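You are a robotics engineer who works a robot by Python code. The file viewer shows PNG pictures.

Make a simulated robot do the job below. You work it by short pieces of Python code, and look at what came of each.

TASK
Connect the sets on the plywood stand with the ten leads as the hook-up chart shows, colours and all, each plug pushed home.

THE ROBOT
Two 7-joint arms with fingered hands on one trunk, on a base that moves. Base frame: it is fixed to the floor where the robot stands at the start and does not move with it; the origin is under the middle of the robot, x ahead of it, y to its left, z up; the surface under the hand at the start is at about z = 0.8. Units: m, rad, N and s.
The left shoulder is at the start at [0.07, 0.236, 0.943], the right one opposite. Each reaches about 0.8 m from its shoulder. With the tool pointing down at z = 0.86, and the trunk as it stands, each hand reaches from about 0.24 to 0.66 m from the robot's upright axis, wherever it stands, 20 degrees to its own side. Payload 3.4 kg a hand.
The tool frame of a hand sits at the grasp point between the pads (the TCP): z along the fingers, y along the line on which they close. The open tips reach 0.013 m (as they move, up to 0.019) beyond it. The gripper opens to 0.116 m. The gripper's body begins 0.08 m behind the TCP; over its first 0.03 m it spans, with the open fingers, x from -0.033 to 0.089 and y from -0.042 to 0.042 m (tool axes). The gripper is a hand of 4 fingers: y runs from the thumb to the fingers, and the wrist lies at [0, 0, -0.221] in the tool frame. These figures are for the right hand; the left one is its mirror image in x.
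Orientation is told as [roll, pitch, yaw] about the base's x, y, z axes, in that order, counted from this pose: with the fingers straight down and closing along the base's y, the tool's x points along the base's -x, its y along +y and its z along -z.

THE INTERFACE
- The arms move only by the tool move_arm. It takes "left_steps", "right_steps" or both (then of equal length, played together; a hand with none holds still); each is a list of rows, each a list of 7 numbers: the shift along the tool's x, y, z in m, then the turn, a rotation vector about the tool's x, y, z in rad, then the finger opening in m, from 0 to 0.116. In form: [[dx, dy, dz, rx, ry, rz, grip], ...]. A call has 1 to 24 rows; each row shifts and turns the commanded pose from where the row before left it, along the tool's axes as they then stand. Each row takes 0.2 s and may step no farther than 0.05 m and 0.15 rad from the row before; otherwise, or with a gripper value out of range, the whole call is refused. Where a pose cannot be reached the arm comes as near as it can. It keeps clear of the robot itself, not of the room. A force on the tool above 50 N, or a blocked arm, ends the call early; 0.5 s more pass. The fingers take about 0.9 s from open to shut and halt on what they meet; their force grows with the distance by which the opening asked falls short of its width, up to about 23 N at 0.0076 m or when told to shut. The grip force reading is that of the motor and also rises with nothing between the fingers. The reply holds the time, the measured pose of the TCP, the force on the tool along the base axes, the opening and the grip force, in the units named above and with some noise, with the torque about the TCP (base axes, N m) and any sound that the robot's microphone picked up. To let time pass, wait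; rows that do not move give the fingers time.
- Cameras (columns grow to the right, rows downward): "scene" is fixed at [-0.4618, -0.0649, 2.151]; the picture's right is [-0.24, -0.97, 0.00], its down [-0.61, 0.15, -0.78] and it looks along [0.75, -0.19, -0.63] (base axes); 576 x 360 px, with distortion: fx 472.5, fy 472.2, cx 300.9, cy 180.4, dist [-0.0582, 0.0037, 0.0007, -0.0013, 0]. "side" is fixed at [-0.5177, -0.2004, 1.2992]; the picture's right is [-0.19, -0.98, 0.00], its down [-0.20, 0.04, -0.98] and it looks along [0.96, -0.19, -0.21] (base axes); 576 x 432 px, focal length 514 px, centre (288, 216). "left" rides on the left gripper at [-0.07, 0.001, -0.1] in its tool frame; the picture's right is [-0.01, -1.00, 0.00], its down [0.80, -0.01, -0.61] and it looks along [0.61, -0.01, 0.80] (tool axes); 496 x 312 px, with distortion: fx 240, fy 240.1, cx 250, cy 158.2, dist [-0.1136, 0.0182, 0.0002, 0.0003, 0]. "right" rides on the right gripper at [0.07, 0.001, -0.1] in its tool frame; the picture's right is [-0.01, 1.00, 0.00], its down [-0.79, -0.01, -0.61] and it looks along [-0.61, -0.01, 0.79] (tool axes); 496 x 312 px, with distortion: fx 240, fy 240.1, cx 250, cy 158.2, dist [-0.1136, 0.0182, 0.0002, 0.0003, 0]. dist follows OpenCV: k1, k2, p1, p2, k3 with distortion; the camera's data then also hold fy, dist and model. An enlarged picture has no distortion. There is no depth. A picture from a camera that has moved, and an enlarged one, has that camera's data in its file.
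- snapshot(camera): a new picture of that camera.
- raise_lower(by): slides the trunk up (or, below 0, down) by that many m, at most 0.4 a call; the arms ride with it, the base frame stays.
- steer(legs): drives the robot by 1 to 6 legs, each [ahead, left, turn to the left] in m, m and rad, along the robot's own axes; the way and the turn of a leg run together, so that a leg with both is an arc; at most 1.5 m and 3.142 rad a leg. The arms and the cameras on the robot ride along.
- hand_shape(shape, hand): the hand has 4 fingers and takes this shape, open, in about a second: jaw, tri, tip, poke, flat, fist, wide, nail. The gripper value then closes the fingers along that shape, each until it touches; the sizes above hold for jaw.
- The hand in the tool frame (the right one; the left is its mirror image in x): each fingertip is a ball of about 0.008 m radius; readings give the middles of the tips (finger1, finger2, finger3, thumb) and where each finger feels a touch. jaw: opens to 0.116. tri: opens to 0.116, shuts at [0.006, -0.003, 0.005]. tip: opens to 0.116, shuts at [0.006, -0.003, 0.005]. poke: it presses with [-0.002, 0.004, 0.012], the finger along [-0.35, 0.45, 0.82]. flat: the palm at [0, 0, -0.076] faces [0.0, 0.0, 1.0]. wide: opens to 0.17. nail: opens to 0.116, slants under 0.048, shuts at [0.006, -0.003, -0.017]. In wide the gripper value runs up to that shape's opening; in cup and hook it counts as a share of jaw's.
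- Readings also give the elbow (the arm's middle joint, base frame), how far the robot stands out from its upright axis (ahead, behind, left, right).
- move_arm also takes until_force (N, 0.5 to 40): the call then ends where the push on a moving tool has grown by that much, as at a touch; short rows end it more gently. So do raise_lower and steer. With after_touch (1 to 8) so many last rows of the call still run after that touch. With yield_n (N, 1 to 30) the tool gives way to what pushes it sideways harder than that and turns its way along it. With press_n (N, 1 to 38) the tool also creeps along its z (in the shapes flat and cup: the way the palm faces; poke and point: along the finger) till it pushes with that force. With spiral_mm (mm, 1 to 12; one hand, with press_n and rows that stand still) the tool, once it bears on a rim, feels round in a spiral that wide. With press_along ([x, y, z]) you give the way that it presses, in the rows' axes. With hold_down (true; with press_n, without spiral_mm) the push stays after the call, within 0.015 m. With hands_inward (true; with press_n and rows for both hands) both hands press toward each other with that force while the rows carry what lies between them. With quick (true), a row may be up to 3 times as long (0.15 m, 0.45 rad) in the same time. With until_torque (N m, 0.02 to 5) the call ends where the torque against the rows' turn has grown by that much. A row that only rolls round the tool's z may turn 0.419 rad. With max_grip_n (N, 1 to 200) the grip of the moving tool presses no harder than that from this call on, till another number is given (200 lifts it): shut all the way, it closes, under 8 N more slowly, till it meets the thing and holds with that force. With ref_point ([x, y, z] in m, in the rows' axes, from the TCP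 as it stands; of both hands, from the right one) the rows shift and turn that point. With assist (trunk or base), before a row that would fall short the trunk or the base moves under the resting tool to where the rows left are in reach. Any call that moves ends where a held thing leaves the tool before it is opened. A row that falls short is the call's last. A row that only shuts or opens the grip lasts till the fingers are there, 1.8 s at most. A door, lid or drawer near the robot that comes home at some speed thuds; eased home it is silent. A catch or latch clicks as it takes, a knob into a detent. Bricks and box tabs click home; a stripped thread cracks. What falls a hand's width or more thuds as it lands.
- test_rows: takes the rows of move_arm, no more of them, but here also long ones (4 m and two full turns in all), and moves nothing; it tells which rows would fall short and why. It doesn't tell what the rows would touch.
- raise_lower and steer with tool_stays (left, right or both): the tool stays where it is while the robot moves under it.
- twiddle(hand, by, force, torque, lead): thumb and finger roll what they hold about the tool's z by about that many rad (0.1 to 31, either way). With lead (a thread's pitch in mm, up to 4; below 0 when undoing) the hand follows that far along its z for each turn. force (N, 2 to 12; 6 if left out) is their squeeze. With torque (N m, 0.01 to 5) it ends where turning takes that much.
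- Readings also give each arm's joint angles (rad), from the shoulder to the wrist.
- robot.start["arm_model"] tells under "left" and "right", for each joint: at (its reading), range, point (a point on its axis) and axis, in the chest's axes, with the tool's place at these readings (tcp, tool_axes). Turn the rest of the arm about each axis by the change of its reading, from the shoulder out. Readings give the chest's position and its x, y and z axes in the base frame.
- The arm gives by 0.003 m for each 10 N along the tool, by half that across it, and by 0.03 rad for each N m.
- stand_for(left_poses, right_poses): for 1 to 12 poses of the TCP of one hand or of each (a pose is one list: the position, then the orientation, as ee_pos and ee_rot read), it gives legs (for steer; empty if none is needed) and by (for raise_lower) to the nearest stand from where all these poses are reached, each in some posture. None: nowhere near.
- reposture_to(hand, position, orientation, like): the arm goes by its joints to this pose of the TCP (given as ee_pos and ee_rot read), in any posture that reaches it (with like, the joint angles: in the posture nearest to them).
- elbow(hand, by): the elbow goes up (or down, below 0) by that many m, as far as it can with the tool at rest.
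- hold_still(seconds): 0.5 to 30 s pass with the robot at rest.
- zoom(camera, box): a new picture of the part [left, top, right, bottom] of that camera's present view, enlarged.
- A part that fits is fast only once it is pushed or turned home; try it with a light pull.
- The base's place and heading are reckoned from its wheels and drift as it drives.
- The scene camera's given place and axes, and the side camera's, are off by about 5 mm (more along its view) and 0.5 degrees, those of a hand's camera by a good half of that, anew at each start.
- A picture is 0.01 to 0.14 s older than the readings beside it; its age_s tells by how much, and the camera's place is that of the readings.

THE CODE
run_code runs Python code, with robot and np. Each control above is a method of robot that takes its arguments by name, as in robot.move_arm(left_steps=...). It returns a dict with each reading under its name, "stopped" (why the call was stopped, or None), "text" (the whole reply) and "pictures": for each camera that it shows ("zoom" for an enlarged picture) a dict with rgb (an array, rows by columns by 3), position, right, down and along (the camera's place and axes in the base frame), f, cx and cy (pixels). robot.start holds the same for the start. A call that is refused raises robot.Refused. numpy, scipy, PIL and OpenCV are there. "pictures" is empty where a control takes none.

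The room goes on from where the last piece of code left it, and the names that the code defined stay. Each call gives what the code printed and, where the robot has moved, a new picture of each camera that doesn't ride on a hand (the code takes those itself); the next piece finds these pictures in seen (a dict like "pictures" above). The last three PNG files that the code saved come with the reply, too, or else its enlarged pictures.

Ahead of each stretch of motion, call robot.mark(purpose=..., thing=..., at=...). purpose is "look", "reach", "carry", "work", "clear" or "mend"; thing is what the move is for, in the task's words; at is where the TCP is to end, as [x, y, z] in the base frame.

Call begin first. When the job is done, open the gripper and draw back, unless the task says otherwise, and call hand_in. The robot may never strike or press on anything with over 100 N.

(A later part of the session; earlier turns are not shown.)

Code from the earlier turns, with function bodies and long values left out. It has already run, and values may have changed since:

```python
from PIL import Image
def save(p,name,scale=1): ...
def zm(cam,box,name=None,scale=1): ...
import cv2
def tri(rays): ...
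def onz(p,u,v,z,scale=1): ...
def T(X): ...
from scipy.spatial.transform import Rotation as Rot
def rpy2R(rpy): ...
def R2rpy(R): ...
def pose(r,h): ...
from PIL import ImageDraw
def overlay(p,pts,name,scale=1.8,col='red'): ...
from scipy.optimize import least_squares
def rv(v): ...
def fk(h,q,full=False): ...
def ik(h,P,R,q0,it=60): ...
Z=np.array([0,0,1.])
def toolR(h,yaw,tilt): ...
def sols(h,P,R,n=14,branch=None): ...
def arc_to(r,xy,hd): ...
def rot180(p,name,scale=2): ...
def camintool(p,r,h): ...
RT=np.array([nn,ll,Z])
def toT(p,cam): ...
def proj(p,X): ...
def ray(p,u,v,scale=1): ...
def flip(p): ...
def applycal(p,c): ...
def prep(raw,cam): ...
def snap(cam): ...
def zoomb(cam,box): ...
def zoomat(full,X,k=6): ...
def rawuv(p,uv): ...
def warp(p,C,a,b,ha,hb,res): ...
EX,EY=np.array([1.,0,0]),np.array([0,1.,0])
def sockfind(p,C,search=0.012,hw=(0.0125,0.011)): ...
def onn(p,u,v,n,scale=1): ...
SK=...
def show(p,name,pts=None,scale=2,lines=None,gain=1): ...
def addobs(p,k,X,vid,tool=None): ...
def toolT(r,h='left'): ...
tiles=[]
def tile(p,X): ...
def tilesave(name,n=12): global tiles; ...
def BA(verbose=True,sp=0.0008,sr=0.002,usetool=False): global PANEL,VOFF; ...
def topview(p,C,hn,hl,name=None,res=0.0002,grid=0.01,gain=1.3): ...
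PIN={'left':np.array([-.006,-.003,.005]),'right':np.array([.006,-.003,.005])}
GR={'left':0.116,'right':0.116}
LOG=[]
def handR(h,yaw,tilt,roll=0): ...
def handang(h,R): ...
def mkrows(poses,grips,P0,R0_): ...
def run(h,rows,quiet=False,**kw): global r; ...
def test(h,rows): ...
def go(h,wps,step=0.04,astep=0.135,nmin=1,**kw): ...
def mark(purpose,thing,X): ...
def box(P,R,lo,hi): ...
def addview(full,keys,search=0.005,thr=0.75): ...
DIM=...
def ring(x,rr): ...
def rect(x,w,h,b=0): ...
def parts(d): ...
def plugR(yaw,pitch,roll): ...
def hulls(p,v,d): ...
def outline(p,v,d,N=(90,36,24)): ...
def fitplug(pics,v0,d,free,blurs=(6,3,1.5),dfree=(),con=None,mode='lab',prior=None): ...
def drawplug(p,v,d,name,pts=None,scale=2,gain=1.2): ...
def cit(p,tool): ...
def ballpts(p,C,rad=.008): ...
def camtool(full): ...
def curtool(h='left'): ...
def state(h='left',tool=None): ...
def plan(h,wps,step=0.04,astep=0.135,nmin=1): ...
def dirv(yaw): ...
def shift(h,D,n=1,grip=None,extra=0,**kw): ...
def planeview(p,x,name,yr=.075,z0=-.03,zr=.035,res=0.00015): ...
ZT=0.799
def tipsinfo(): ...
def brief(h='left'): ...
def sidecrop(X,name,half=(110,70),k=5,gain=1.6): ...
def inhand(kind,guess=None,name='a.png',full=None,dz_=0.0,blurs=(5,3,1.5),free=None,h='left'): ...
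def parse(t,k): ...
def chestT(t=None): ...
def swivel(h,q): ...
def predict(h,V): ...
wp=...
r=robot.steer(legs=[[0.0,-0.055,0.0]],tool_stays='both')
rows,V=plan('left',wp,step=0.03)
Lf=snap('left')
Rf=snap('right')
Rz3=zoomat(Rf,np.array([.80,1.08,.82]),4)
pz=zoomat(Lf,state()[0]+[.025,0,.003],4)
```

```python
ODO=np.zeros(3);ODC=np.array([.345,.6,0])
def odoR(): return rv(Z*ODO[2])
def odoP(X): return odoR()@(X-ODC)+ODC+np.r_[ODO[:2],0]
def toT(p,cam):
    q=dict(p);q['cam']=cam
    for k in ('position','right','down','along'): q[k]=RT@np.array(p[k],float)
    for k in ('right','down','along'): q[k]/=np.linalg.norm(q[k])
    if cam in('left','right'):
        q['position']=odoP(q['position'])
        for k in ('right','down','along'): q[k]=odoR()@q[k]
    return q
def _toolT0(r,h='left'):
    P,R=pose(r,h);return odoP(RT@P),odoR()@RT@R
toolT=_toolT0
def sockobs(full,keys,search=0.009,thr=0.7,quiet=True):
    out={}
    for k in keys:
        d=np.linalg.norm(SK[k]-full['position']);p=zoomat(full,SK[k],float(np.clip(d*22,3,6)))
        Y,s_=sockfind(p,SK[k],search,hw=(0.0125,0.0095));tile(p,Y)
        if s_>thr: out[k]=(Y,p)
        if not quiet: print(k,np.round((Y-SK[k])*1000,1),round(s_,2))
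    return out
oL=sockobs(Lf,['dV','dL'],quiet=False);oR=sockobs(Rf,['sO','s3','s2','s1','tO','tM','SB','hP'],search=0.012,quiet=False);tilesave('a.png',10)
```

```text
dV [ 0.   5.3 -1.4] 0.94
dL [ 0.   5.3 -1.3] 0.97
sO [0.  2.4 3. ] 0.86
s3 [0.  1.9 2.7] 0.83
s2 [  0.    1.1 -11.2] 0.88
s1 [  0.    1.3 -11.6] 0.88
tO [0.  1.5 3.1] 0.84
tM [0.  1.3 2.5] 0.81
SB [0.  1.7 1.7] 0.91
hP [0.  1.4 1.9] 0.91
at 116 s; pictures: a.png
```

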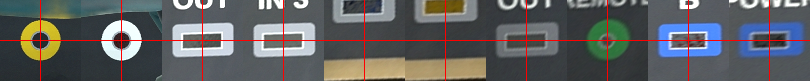

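```python
for k in SK: SK[k]=SK[k]+[0,0.003 if SK[k][1]<1.0 else 0.0053,-0.0007 if SK[k][1]<1.0 else -0.0013]
def KIND(k): return 'rca' if k in('dV','dL','dR','cV','cL','cR') else 'jack' if k in('dM','tM','hA','hB') else 'usb' if k in('cP','hP','SA','SB') else 'hdmi'
def sockimg(p,C,kind,search=0.008):
    """centre of a socket seen at a grazing angle, by point symmetry in the picture"""
    up=3;im=cv2.resize(np.asarray(p['rgb']).astype(np.uint8),None,fx=up,fy=up,interpolation=cv2.INTER_CUBIC).astype(np.float32)
    c=proj(p,C)*up;pm=p['f']/np.linalg.norm(C-p['position'])*up
    a,b=(.0108,.0108) if kind in('rca','jack') else (.0145,.0095)
    t=np.linspace(0,2*np.pi,40);e=2 if kind in('rca','jack') else 5
    sg=lambda x:np.sign(x)*np.abs(x)**(2/e)
    poly=proj(p,C+np.outer(a*sg(np.cos(t)),EY)+np.outer(b*sg(np.sin(t)),Z))*up-c
    w=int(np.abs(poly).max())+2;m=np.zeros((2*w+1,2*w+1),np.uint8);cv2.fillPoly(m,[np.round(poly+w).astype(np.int32)],1);m=cv2.dilate(m,np.ones((4,4),np.uint8));m=(m&m[::-1,::-1]).astype(bool)
    S=int(search*pm);cx,cy=int(c[0]),int(c[1]);best=[]
    def sc_(i,j):
        A=im[cy+i-w:cy+i+w+1,cx+j-w:cx+j+w+1]
        if A.shape[:2]!=m.shape: return -1
        x=A[m];y=A[::-1,::-1][m];mu=x.mean(0);x=x-mu;y=y-mu
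        cen=A[w-1:w+2,w-1:w+2].mean()
        return float((x*y).sum()/((x*x).sum()+len(x)*60))
    bst=max((sc_(i,j),i,j) for i in range(-S,S+1,2) for j in range(-S,S+1,2));bst=max((sc_(i,j),i,j) for i in range(bst[1]-1,bst[1]+2) for j in range(bst[2]-1,bst[2]+2))
    return np.array([cx+bst[2]+.5,cy+bst[1]+.5])/up,bst[0]
def aim(p,X,uv):
    q=dict(p);d0=ray(p,*uv)[1];d1=X-p['position'];d1/=np.linalg.norm(d1);ax=np.cross(d0,d1);Rr=rv(ax)
    for k in('right','down','along'): q[k]=Rr@p[k]
    return q
def samples(p,v,d,xmin,which=(0,2),ds=0.0007):
    R=plugR(*v[3:6]);PP=parts(d);H=[];out=[]
    for q in PP:
        uv=proj(p,v[:3]+q@R.T).astype(np.float32);idx=cv2.convexHull(uv,returnPoints=False)[:,0];H.append((idx,uv[idx].astype(float)))
    pm=p['f']/np.linalg.norm(v[:3]-p['position'])
    for i in which:
        idx,h=H[i];cen=h.mean(0)
        for a in range(len(idx)):
            b=(a+1)%len(idx);e=h[b]-h[a];L=np.linalg.norm(e)
            if L<1e-6: continue
            n=max(1,int(round(L/pm/ds)));nr=np.array([e[1],-e[0]])/L
            if nr@(h[a]-cen)<0: nr=-nr
            for t in (np.arange(n)+.5)/n:
                X=PP[i][idx[a]]*(1-t)+PP[i][idx[b]]*t;uv=h[a]+e*t
                if X[0]<xmin: continue
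                if any(m!=i and m in which and cv2.pointPolygonTest(H[m][1].astype(np.float32),(float(uv[0]),float(uv[1])),True)>-0.0003*pm for m in range(3)): continue
                out.append((*X,*nr,min(1,L/pm/ds/n),i))
    return np.array(out),pm
def icp(views,v0,d,free,wins=(3,2,1.2,0.7,0.5),sig=None,verbose=False):
    """views: (picture, rearmost x that shows, noise in mm)"""
    v=np.array(v0,float);v0=v.copy();sig=np.array(sig if sig is not None else [.004,.004,.004,10,10,10]);sc=np.array([.001,.001,.001,2,2,4])
    LAB=[]
    for p,_,_ in views:
        im=cv2.GaussianBlur(cv2.cvtColor(np.asarray(p['rgb']).astype(np.uint8),cv2.COLOR_RGB2LAB).astype(np.float32),(0,0),0.6);im[...,1:]*=2;LAB.append(im)
    for win in wins:
        data=[]
        for (p,xmin,nz),im in zip(views,LAB):
            S,pm=samples(p,v,d,xmin);R=plugR(*v[3:6]);uv=proj(p,v[:3]+S[:,:3]@R.T);w=max(win*.001*pm,1.6);ts=np.arange(-w-1,w+1.01,0.25)
            Q=uv[:,None]+S[:,None,3:5]*ts[None,:,None]-.5
            pr=cv2.remap(im,Q[...,0].astype(np.float32),Q[...,1].astype(np.float32),cv2.INTER_LINEAR,borderMode=cv2.BORDER_REPLICATE)
            g=np.linalg.norm(pr[:,8:]-pr[:,:-8],axis=2);t=ts[4:-4];j=(g*np.exp(-.5*(t/(w*1.1))**2)).argmax(1);gm=g[np.arange(len(j)),j]
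            ok=(gm>5)&(j>0)&(j<len(t)-1)
            data.append((p,S[ok],uv[ok]+S[ok,3:5]*t[j[ok]][:,None],pm,nz,np.sqrt(S[ok,5]*np.minimum(gm[ok]/25,1))*np.where(S[ok,6]==0,1,.7)))
        def f(x):
            vv=v.copy();vv[free]+=x*sc[free];R=plugR(*vv[3:6]);res=[]
            for p,S,tg,pm,nz,wt in data: res.append(((proj(p,vv[:3]+S[:,:3]@R.T)-tg)*S[:,3:5]).sum(1)/pm*1000/nz*wt)
            return np.r_[np.concatenate(res),((vv-v0)/sig)[free]]
        so=least_squares(f,np.zeros(len(free)),loss='cauchy' if win<1.5 else 'soft_l1',f_scale=1.5);v[free]+=so.x*sc[free]
    rms=[]
    for p,S,tg,pm,nz,wt in data:
        R=plugR(*v[3:6]);e=((proj(p,v[:3]+S[:,:3]@R.T)-tg)*S[:,3:5]).sum(1)/pm*1000;rms.append((len(e),round(float(np.median(np.abs(e))),2),round(float(np.median(e)),2)))
    return v,rms
def cropdraw(p,v,d,C,half,pts={},out=(500,330),gain=1.5):
    pm=p['f']/np.linalg.norm(C-p['position']);k=out[0]/(2*half*pm);c=proj(p,C)
    M=np.array([[k,0,out[0]/2-k*(c[0]-.5)-.5],[0,k,out[1]/2-k*(c[1]-.5)-.5]]);im=cv2.warpAffine(np.clip(p['rgb']*gain,0,255).astype(np.uint8),M,out,flags=cv2.INTER_CUBIC)
    im=Image.fromarray(im);dr=ImageDraw.Draw(im);tr=lambda q:tuple((q-c)*k+np.array(out)/2)
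    if v is not None:
        for h in hulls(p,v,d): dr.line([tr(q) for q in np.vstack([h,h[:1]])],fill='magenta')
    for X in pts.values():
        u,w=tr(proj(p,X));dr.line([u-4,w,u+4,w],fill='cyan');dr.line([u,w-4,u,w+4],fill='cyan')
    return im
def hcat(ims,name):
    W=sum(i.width for i in ims);o=Image.new('RGB',(W,max(i.height for i in ims)));x=0
    for i in ims: o.paste(i,(x,0));x+=i.width
    o.save(name)
PYAW=1.3
def measure(k,H,name='a.png',sock=True,wins=(3,2,1.2,0.7,0.5),useR=True):
    kind=KIND(k);d=DIM[kind];Lf=snap('left');P,R=camtool(Lf)
    if sock:
        o=sockobs(Lf,[k],search=0.006,thr=0.6);tiles.clear()
        if k in o: print('socket moved by',np.round((o[k][0]-SK[k])*1000,1));SK[k]=o[k][0]
        else: print('socket not found')
    e=Rot.from_matrix(R@H['R']).as_euler('ZYX',degrees=True);v0=np.r_[P+R@H['front'],e[0],-e[1],e[2]]
    pl=zoomat(Lf,v0[:3]+[0,0,.003],5);views=[(pl,-0.018,0.15)];pr=None
    if useR:
        Rf=snap('right');pr=zoomat(Rf,(SK[k]+v0[:3])/2,6)
        uv,s_=sockimg(pr,SK[k],kind);print('right cam socket',np.round(uv-proj(pr,SK[k]),1),round(s_,2));pr=aim(pr,SK[k],uv);views.append((pr,-0.013,0.3))
    v,rms=icp(views,v0,d,[0,1,2,3,4] if 'r' in d else [0,1,2,3,4,5],wins=wins)
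    H2=dict(front=R.T@(v[:3]-P),R=R.T@plugR(*v[3:6]),kind=kind);e=Rot.from_matrix(np.diag([1,-1,-1])@H2['R']).as_euler('ZYX',degrees=True)
    tip=v[:3]+plugR(*v[3:6])[:,0]*d['Lt'];dv=dirv(PYAW);D=SK[k]-tip
    print('in hand',np.round((H2['front']-PIN['left'])*1000,1),np.round(e*[1,-1,1],1),'| world ang',np.round(v[3:],1),'| socket-tip (ahead,left,up)',np.round(np.array([D@dv,D@np.cross(Z,dv),D[2]])*1000,1),rms)
    ims=[cropdraw(pl,v,d,v[:3]+[0,0,.004],.035,{k:SK[k]})]
    if pr is not None: ims.append(cropdraw(pr,v,d,(SK[k]+v[:3])/2,.04,{k:SK[k]}))
    hcat(ims,name);return H2,v
H0=dict(front=PIN['left']+[.032,-.0007,.003],R=np.diag([1,-1,-1])@plugR(0,-4,0),kind='rca')
H,v=measure('dV',H0)
```

```text
socket moved by [ 0.  -0.  -0.1]
right cam socket [ 2.2 -0.9] 0.9
in hand [32.7 -0.5  6.1] [-0.2 -8.3 -0. ] | world ang [ 0.8 -7.2 -0. ] | socket-tip (ahead,left,up) [22.7  5.   4.2] [(46, 0.06, 0.02), (83, 0.23, 0.23)]
at 116 s; pictures: a.png
```

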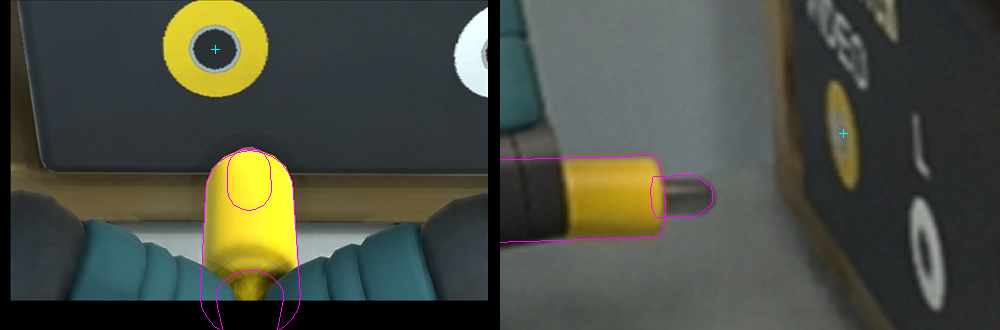

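```python
def alignwp(k,H,gap,dz=0,dl=0,hroll=0):
    d=DIM[H['kind']];dv=dirv(PYAW)
    if 'r' in d:
        so=least_squares(lambda x:(handR('left',x[0],x[1],hroll)@H['R'][:,0]-dv),[PYAW,0]);ang=np.r_[so.x,hroll];R=handR('left',*ang)
    else:
        R=plugR(PYAW,0,0)@H['R'].T;ang=handang('left',R)
    front=SK[k]-dv*(gap+d['Lt'])+Z*dz+EY*dl;P=front-R@H['front']
    return [*(P+R@PIN['left']),*ang,GR['left']]
w=alignwp('dV',H,0.004);print(np.round(w,4))
mark('carry','yellow lead plug to DISC PLAYER VIDEO',w)
go('left',[w],step=0.008,astep=0.05)
H,v=measure('dV',H,sock=False)
```

```text
[0.8785 1.1145 0.835  1.5316 8.2561 0.     0.    ]
t117.6 [0.8789 1.1142 0.8347] [ 1.6  8.  -0. ] F [-0.2  0.3 -0.6] mean  gap 0.0 gf 12.3 elb [0.55 1.07 1.16] stop:  []
right cam socket [ 2.4 -0.9] 0.85
in hand [31.8 -0.5  5.5] [-0.2 -8.3  0. ] | world ang [ 1.5 -0.3 -0. ] | socket-tip (ahead,left,up) [ 4.6  0.2 -0. ] [(46, 0.07, 0.07), (80, 0.21, 0.07)]
at 118 s; pictures: scene, side, a.png
```

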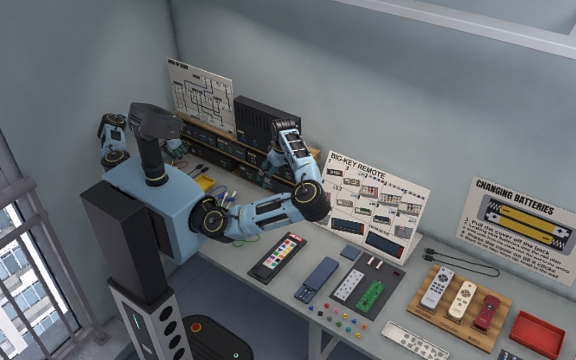

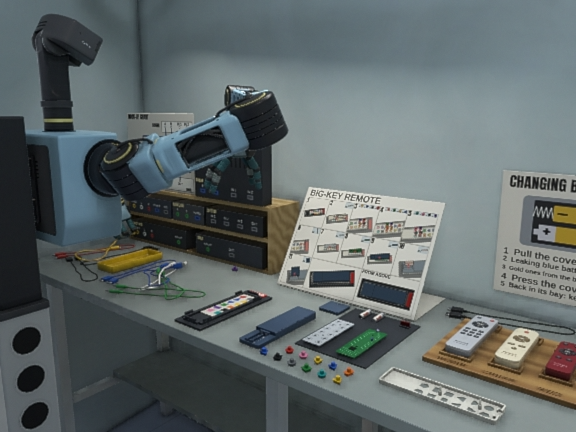

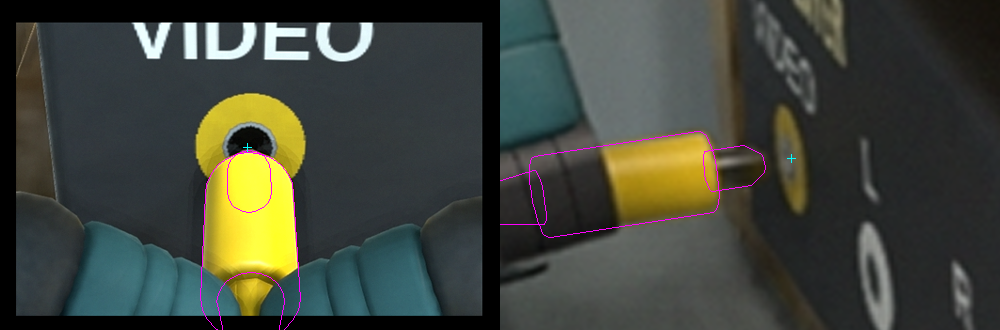

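```python
dv=dirv(PYAW);p_pre=state()[0]
mark('work','push the yellow plug home in DISC PLAYER VIDEO',p_pre+0.013*dv)
shift('left',dv*0.018,n=10,until_force=10);tipsinfo();print('travel',np.round((state()[0]-p_pre)*1000,1))
def look(k,name='a.png'):
    Lf=snap('left');Rf=snap('right');pl=zoomat(Lf,SK[k]-[.012,0,0],4);pr=zoomat(Rf,SK[k]-[.012,0,0],6)
    hcat([cropdraw(pl,None,None,SK[k]-[.012,0,0],.04),cropdraw(pr,None,None,SK[k]-[.015,0,0],.04)],name)
look('dV')
```

```text
t119.9 [0.8885 1.1152 0.8335] [1.6 8.1 0. ] F [-5.1 -0.2  0. ] mean  gap 0.0 gf 12.3 elb [0.56 1.06 1.16] stop: stopped in row 9 (left hand): the force on the tool changed by as much as was asked; the c []
   tips [[-0.019, 0.0079, -0.0175], [0.0192, 0.0077, -0.0176], [0.0196, -0.0097, -0.0168], [-0.0191, -0.007, -0.0175]] touch [None, [0.0193, 0.0027, -0.0173], [0.0186, -0.0024, -0.0173], None]
travel [ 9.7  1.  -1.1]
at 120 s; pictures: scene, side, a.png
```

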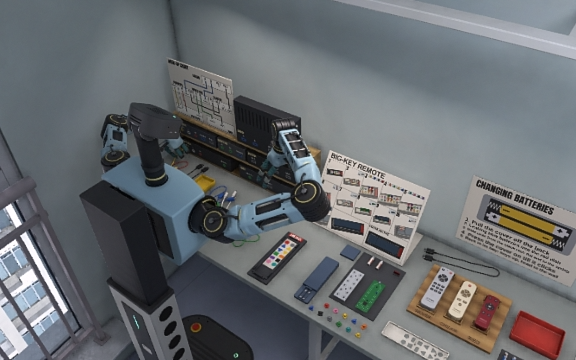

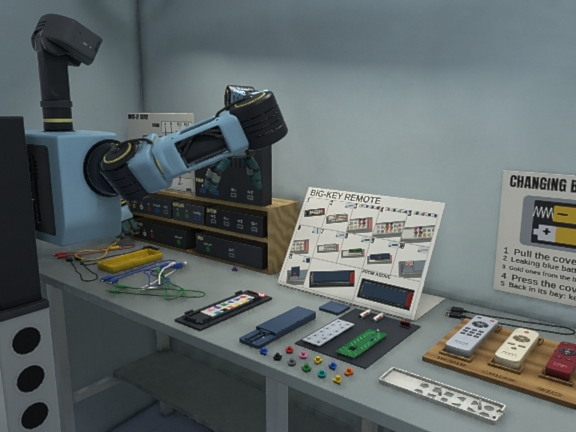

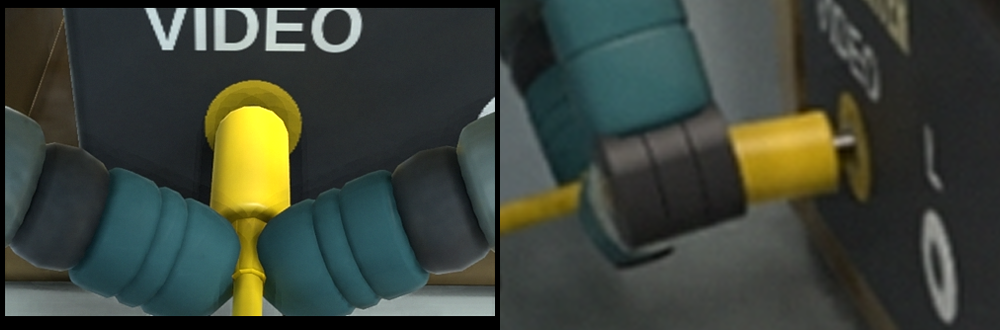

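```python
shift('left',dv*0.011,n=8,until_force=15,max_grip_n=22);tipsinfo();print('travel',np.round((state()[0]-p_pre)*1000,1))
look('dV')
```

```text
t121.9 [0.8942 1.1144 0.8345] [1.5 8.3 0.1] F [-18.9  -1.5  -0.9] mean  gap 0.0 gf 21.8 elb [0.57 1.05 1.15] stop:  ['heard: snap']
   tips [[-0.0188, 0.007, -0.0189], [0.0192, 0.0077, -0.0176], [0.0196, -0.0085, -0.0178], [-0.019, -0.0069, -0.0177]] touch [None, [0.0206, 0.004, -0.0182], [0.019, -0.0036, -0.0176], None]
travel [15.3  0.2 -0.2]
at 122 s; pictures: scene, side, a.png
```

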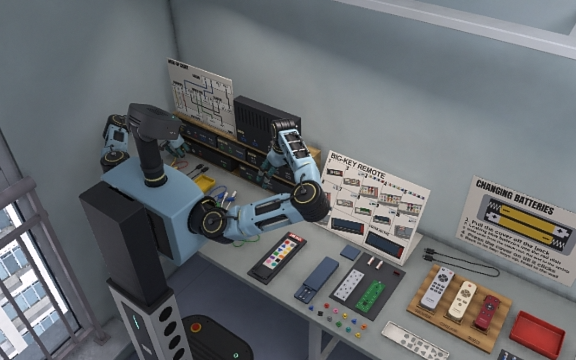

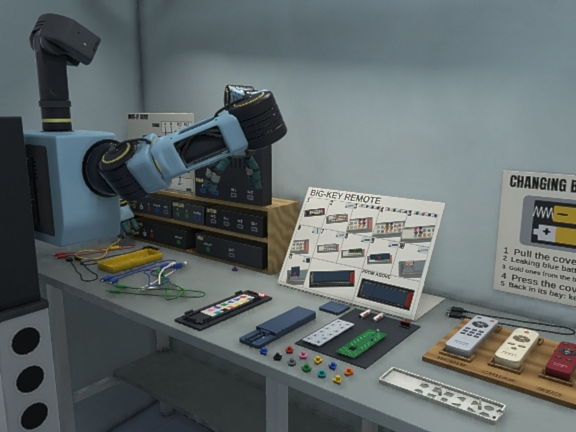

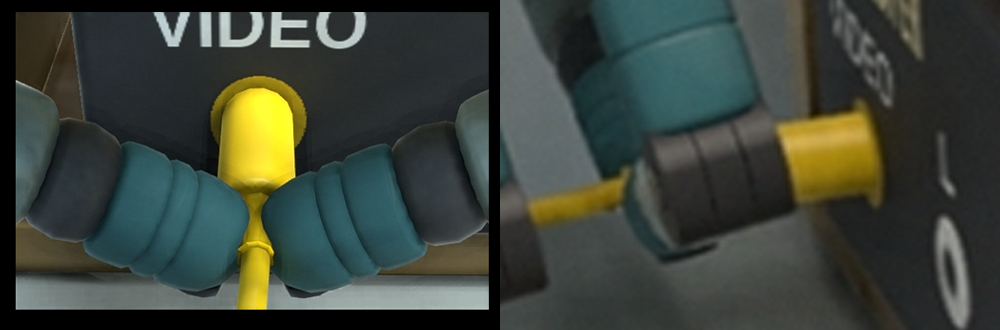

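```python
mark('work','light pull on the yellow plug',state()[0]-0.003*dv)
shift('left',-dv*0.0055,n=3,extra=2,max_grip_n=12);print('travel',np.round((state()[0]-p_pre)*1000,1))
look('dV')
```

```text
t123.3 [0.8926 1.1134 0.8353] [ 1.5  8.3 -0. ] F [-9.  -0.6  0.9] mean [-9.9 -0.   0.3] gap 0.0 gf 12.0 elb [0.57 1.05 1.15] stop:  []
travel [13.7 -0.7  0.6]
at 123 s; pictures: scene, side, a.png
```

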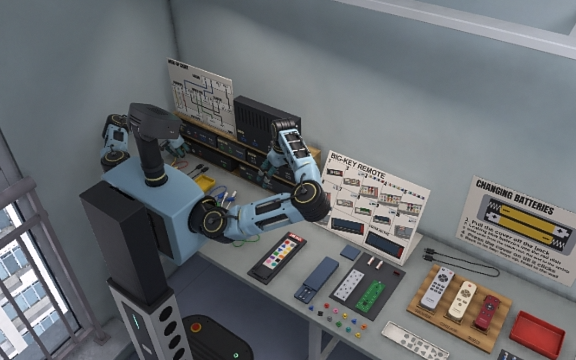

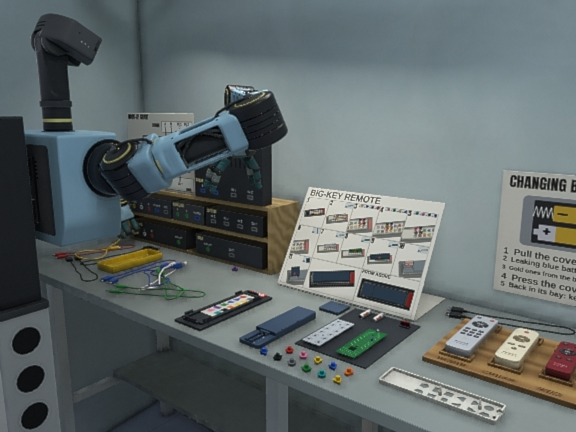

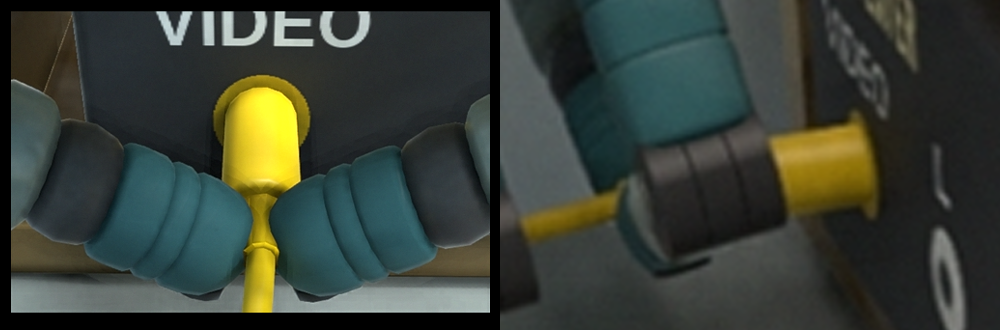

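```python
shift('left',-dv*0.0072,n=3,extra=2);print('travel',np.round((state()[0]-p_pre)*1000,1));tipsinfo()
look('dV')
Rf=snap('right');Rz3=zoomat(Rf,np.array([.76,1.06,.81]),4);show(Rz3,'b.png',gain=1.4)
Lf=snap('left');show(Lf,'c.png',gain=1.3)
```

```text
t124.4 [0.8914 1.1133 0.8343] [1.5 8.1 0. ] F [7.3 0.4 0.3] mean [5.6 0.7 0.6] gap 0.0 gf 12.1 elb [0.56 1.06 1.16] stop:  []
travel [12.6 -0.9 -0.4]
   tips [[-0.0193, 0.0067, -0.0176], [0.0192, 0.0077, -0.0176], [0.0194, -0.0091, -0.0181], [-0.019, -0.0069, -0.0177]] touch [None, [0.0193, 0.0036, -0.0177], [0.019, -0.0031, -0.0179], None]
at 124 s; pictures: scene, side, a.png, b.png, c.png
```

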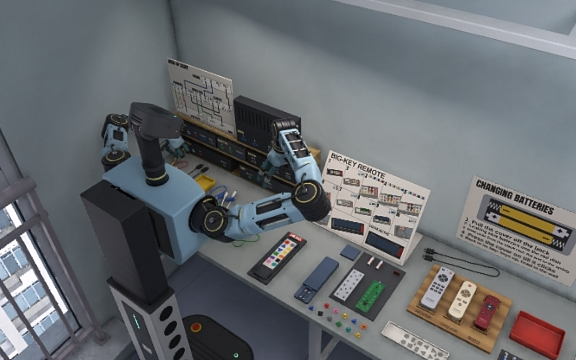

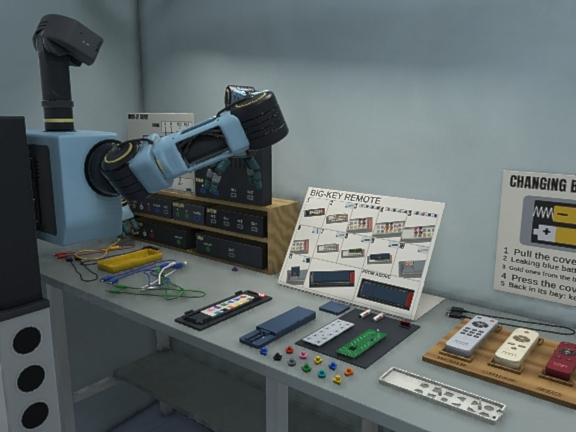

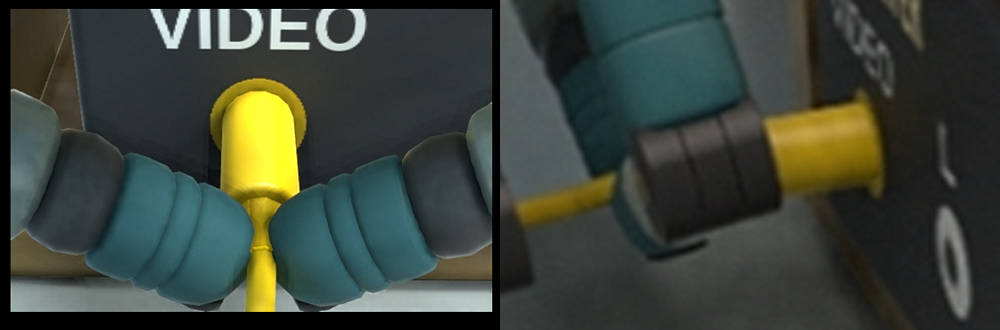

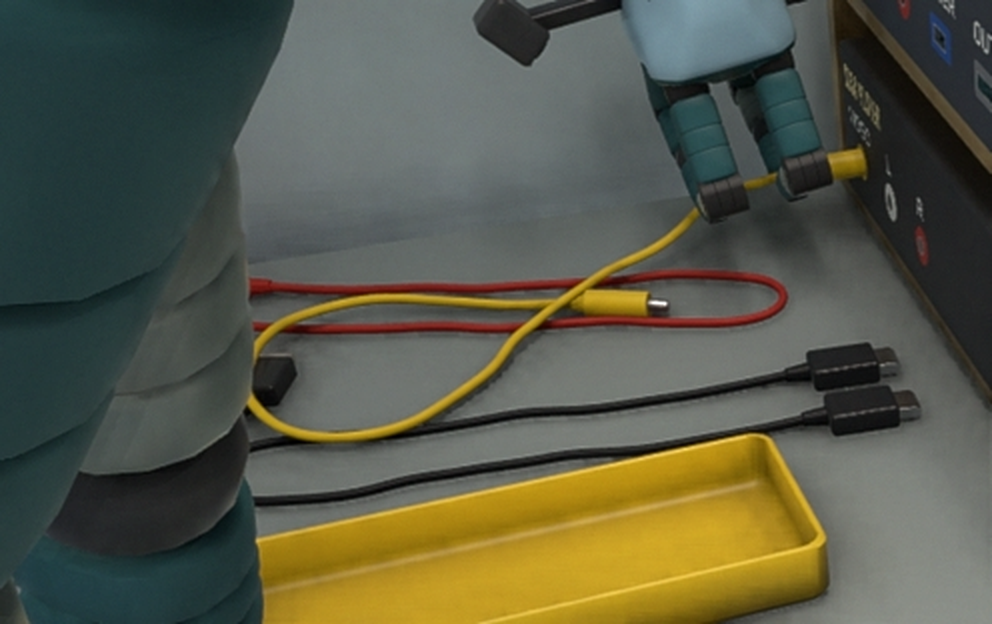

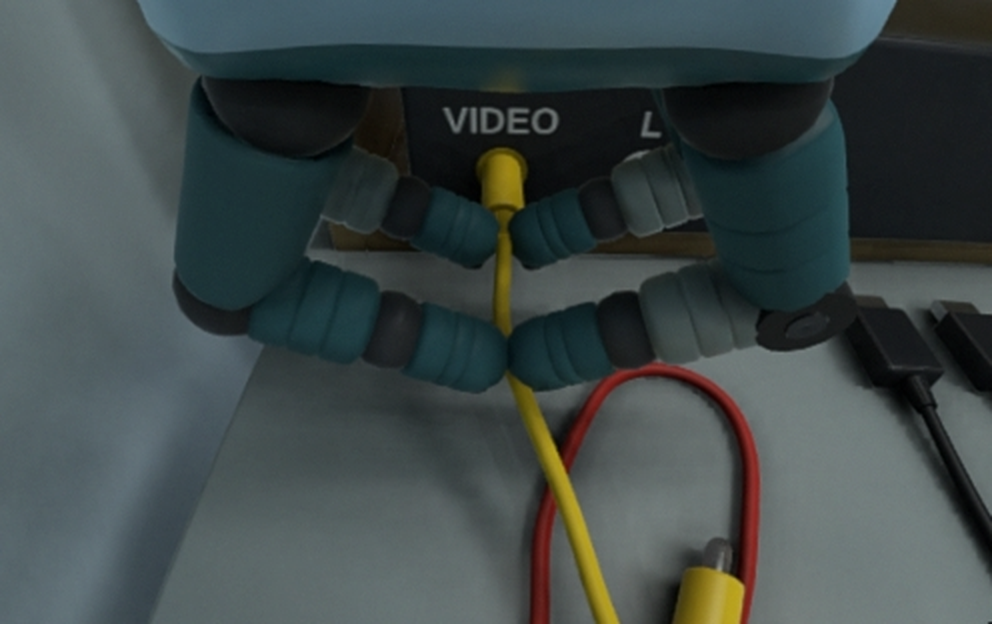

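```python
DONE=['dV']
def release(back=0.0022,op=0.018):
    R=curtool()[1];d=R.T@(dirv(PYAW)*back)
    run('left',[[*map(float,d),0,0,0,op*.6],[0,0,0,0,0,0,op]],quiet=True)
p0,a0=state()
mark('clear','yellow lead plug',[0.80,1.075,0.865])
release()
go('left',[[p0[0]-.012,p0[1],p0[2]+.022,a0[0],6,0,.02],[0.80,1.078,0.868,-8,0,0,.024]],step=0.025)
Lf=snap('left');show(Lf,'a.png',gain=1.3)
pz=zoomat(Lf,np.array([.77,1.07,.803]),1.5)
topview(pz,[.785,1.07,.803],.075,.10,'b.png',res=0.00022,grid=0.01,gain=1.5)
Rf=snap('right');Rz3=zoomat(Rf,np.array([.76,1.06,.81]),4);show(Rz3,'c.png',gain=1.4)
```

```text
t127.6 [0.801  1.0764 0.8675] [-7.5  0.1 -0. ] F [0.2 0.1 0.2] mean  gap 0.0244 gf 0.1 elb [0.49 1.09 1.17] stop:  []
at 128 s; pictures: scene, side, a.png, b.png, c.png
```

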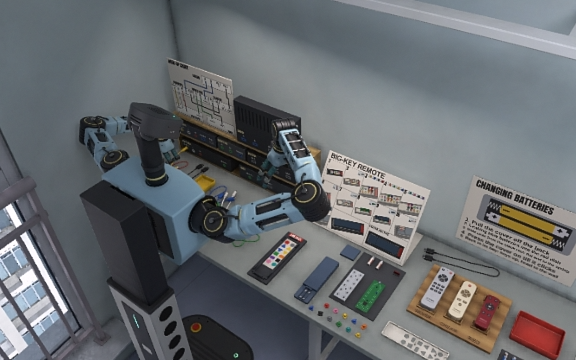

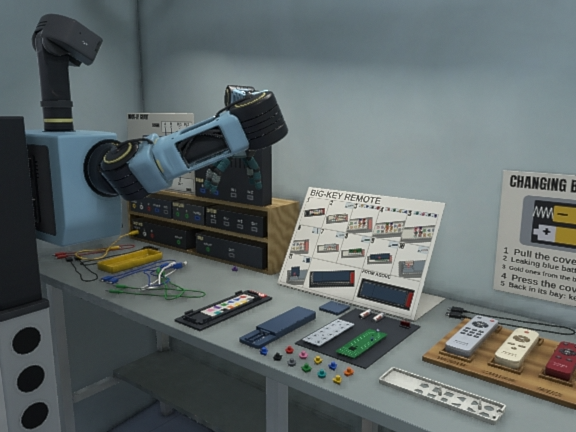

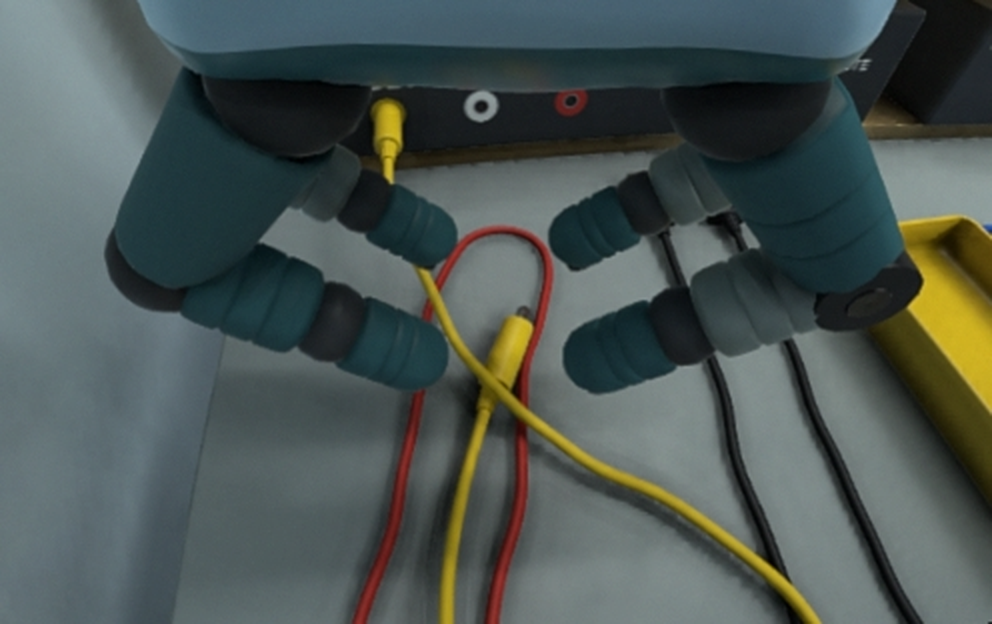

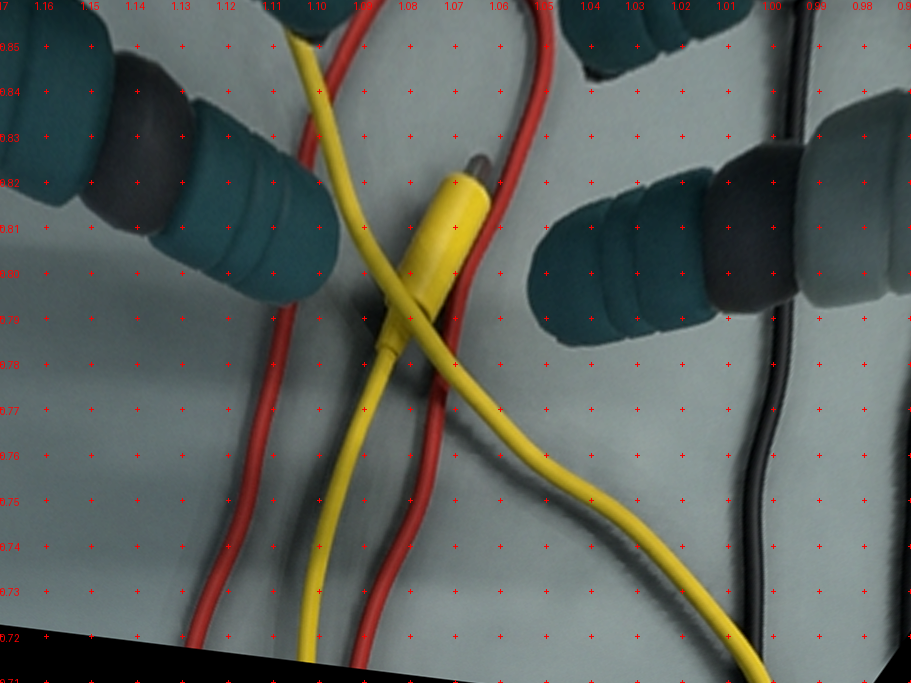

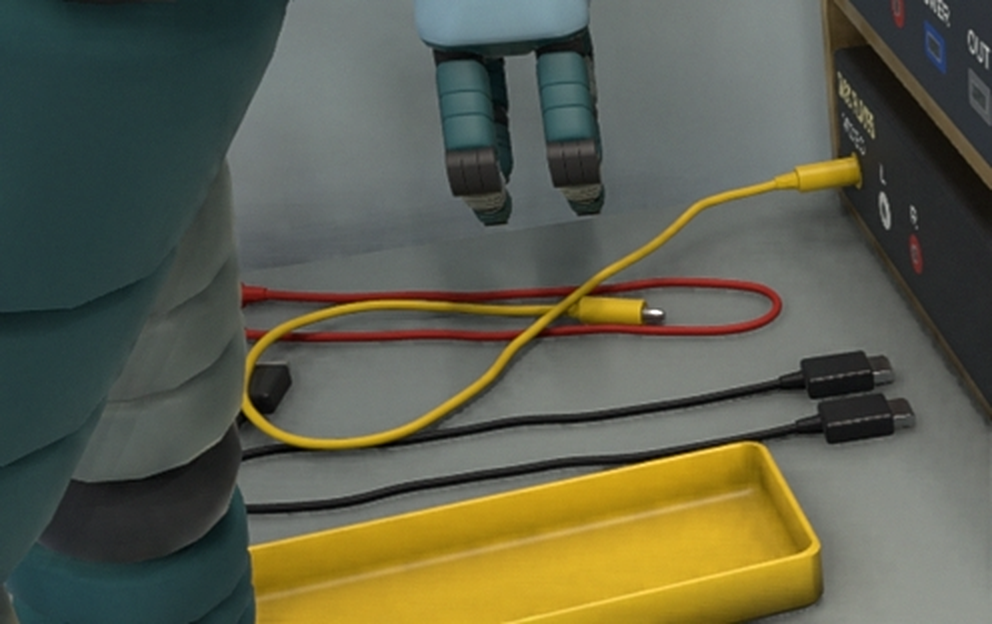

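```python
def tablefit(kind,g,name='a.png',full=None,free=None,wins=(5,3,2,1.2,0.7),k=4):
    full=full or snap('left');d=DIM[kind];g=np.array(g,float)
    if len(g)==3: g=np.array([g[0],g[1],ZT+d.get('r',d.get('h')),g[2],0,0])
    pz=zoomat(full,g[:3]-0.013*dirv(g[3]),k)
    v,rms=icp([(pz,-0.05,0.2)],g,d,free or [0,1,3],wins=wins,sig=[.01,.01,.002,20,10,15]);print('on table',v,rms)
    im=cropdraw(pz,v,d,v[:3]-0.016*dirv(v[3]),.05,out=(760,500));
    if name: im.save(name)
    return v
v=tablefit('rca',[.817,1.0665,-27])
G=v[:3]-0.0325*dirv(v[3]);print(G)
mark('reach','second yellow plug',[G[0],G[1],ZT-.008])
go('left',[[0.764,1.0935,0.835,-14,-6,0,.012],[0.7635,1.0935,ZT+0.012,-14,-6,0,.009]],step=0.02,nmin=4)
Lf=snap('left');show(zoomat(Lf,state()[0],2),'b.png',gain=1.5)
```

```text
on table [  0.8153   1.0681   0.805  -26.8306   0.       0.    ] [(112, 0.07, 0.01)]
[0.7863 1.0827 0.805 ]
t129.2 [0.7634 1.0948 0.8119] [-14.1  -5.8  -0. ] F [1.1 0.2 0.1] mean  gap 0.0083 gf 0.0 elb [0.49 1.09 1.16] stop:  []
at 129 s; pictures: scene, side, a.png, b.png
```

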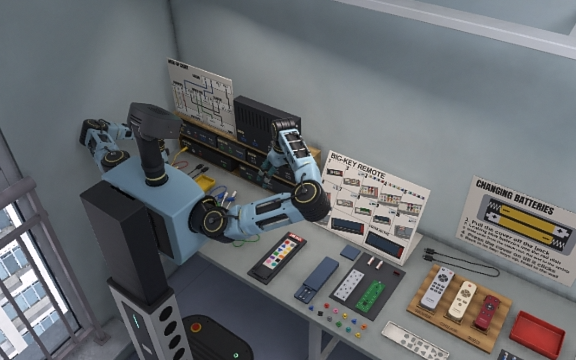

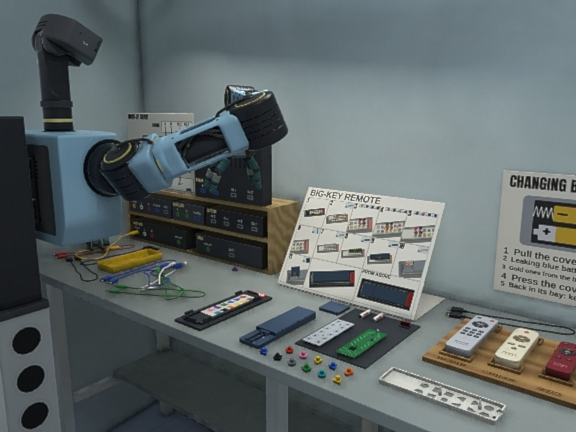

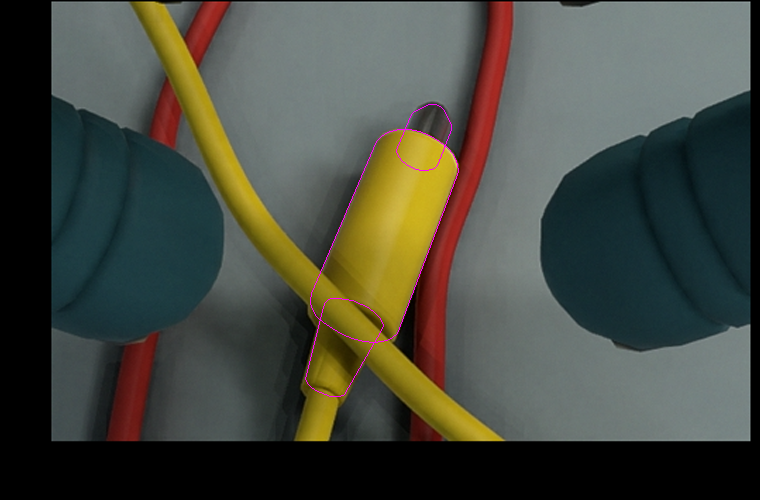

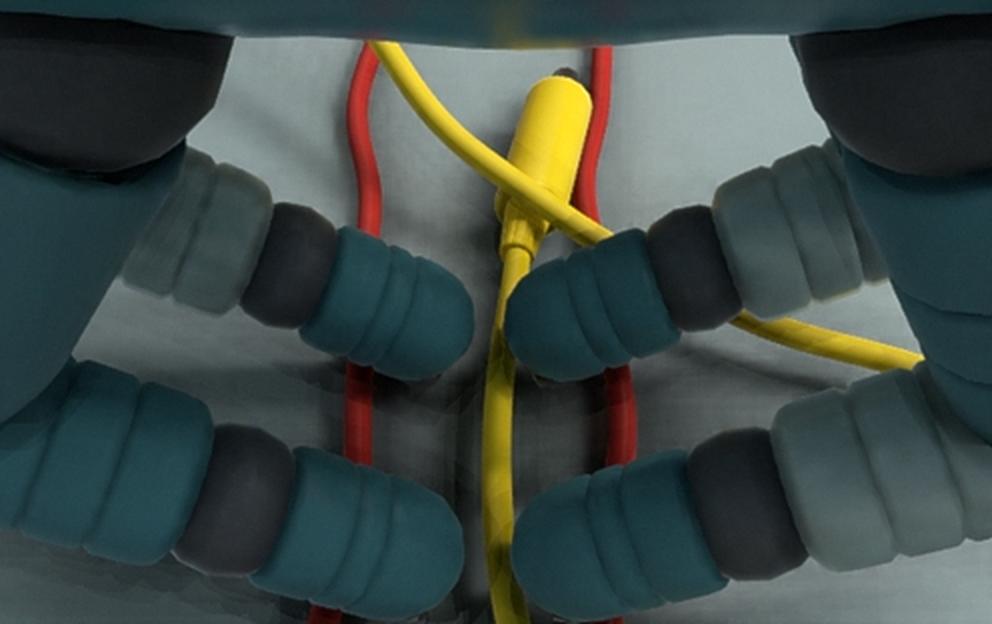

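```python
go('left',[[0.766,1.0915,ZT+0.0088,-15,-5,0,.0125],[0.776,1.0875,ZT+0.0088,-19,-4,0,.0125],[G[0],G[1],ZT+0.0088,-22,-3,0,.0125]],step=0.005,until_force=4);tipsinfo()
Lf=snap('left');show(zoomat(Lf,state()[0],2),'b.png',gain=1.5)
```

```text
t130.8 [0.7704 1.0895 0.8086] [-17.   -4.7  -0.1] F [ 0.4 -0.   0.8] mean  gap 0.0126 gf 0.1 elb [0.5  1.09 1.16] stop: stopped in row 5 (left hand): the force on the tool changed by as much as was asked; the c []
   tips [[-0.0191, 0.0134, -0.0167], [0.019, 0.0145, -0.0175], [0.0189, -0.0142, -0.017], [-0.0192, -0.014, -0.0167]] touch None
at 131 s; pictures: scene, side, b.png
```

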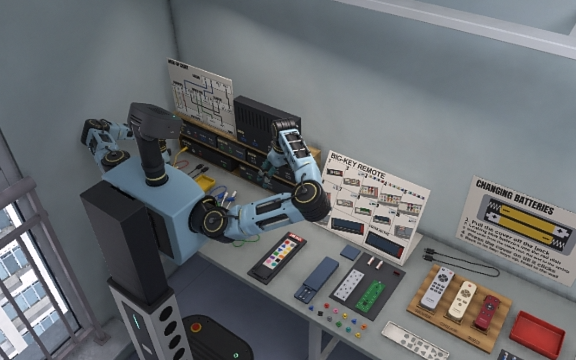

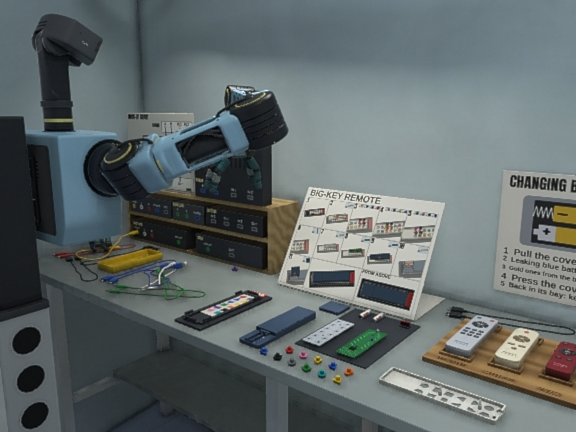

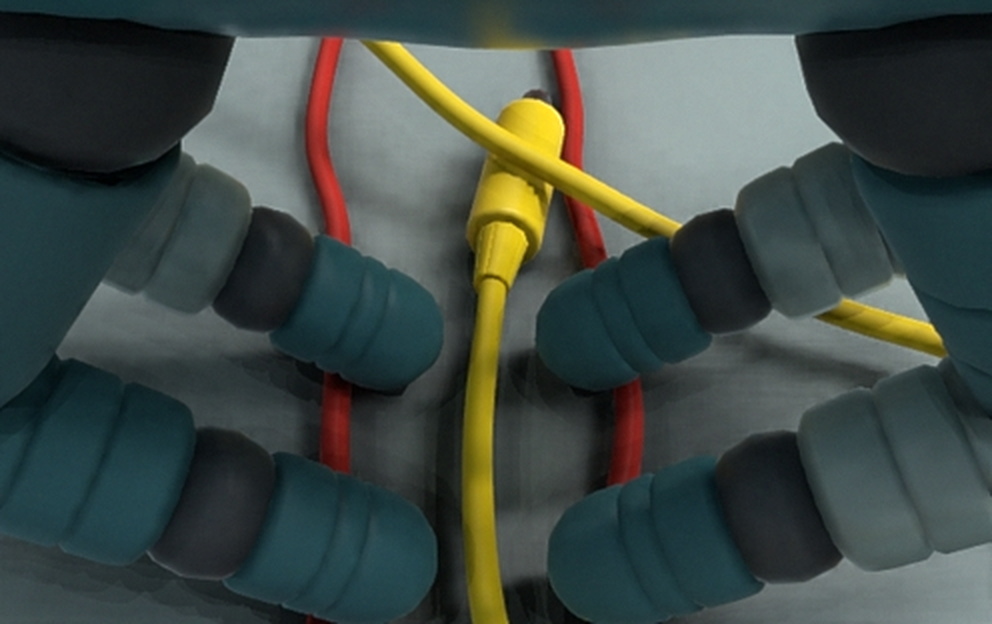

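```python
v=tablefit('rca',v,'a.png',wins=(2,1.2,0.7))
G=v[:3]-0.0325*dirv(v[3]);print(G)
go('left',[[G[0],G[1],ZT+0.0095,-22,-3,0,.0125]],step=0.005);tipsinfo()
Lf=snap('left');show(zoomat(Lf,state()[0],2),'b.png',gain=1.5)
```

```text
on table [  0.8133   1.0694   0.805  -27.5557   0.       0.    ] [(90, 0.13, 0.06)]
[0.7845 1.0844 0.805 ]
t132.1 [0.7831 1.0847 0.8084] [-22.1  -3.1  -0.2] F [-1.5  0.5  2.5] mean  gap 0.0127 gf 0.2 elb [0.51 1.09 1.16] stop:  []
   tips [[-0.0191, 0.0134, -0.0167], [0.0196, 0.0153, -0.0171], [0.0189, -0.0142, -0.017], [-0.0192, -0.014, -0.0167]] touch [None, None, [0.0227, -0.0114, -0.0084], None]
at 132 s; pictures: scene, side, a.png, b.png
```

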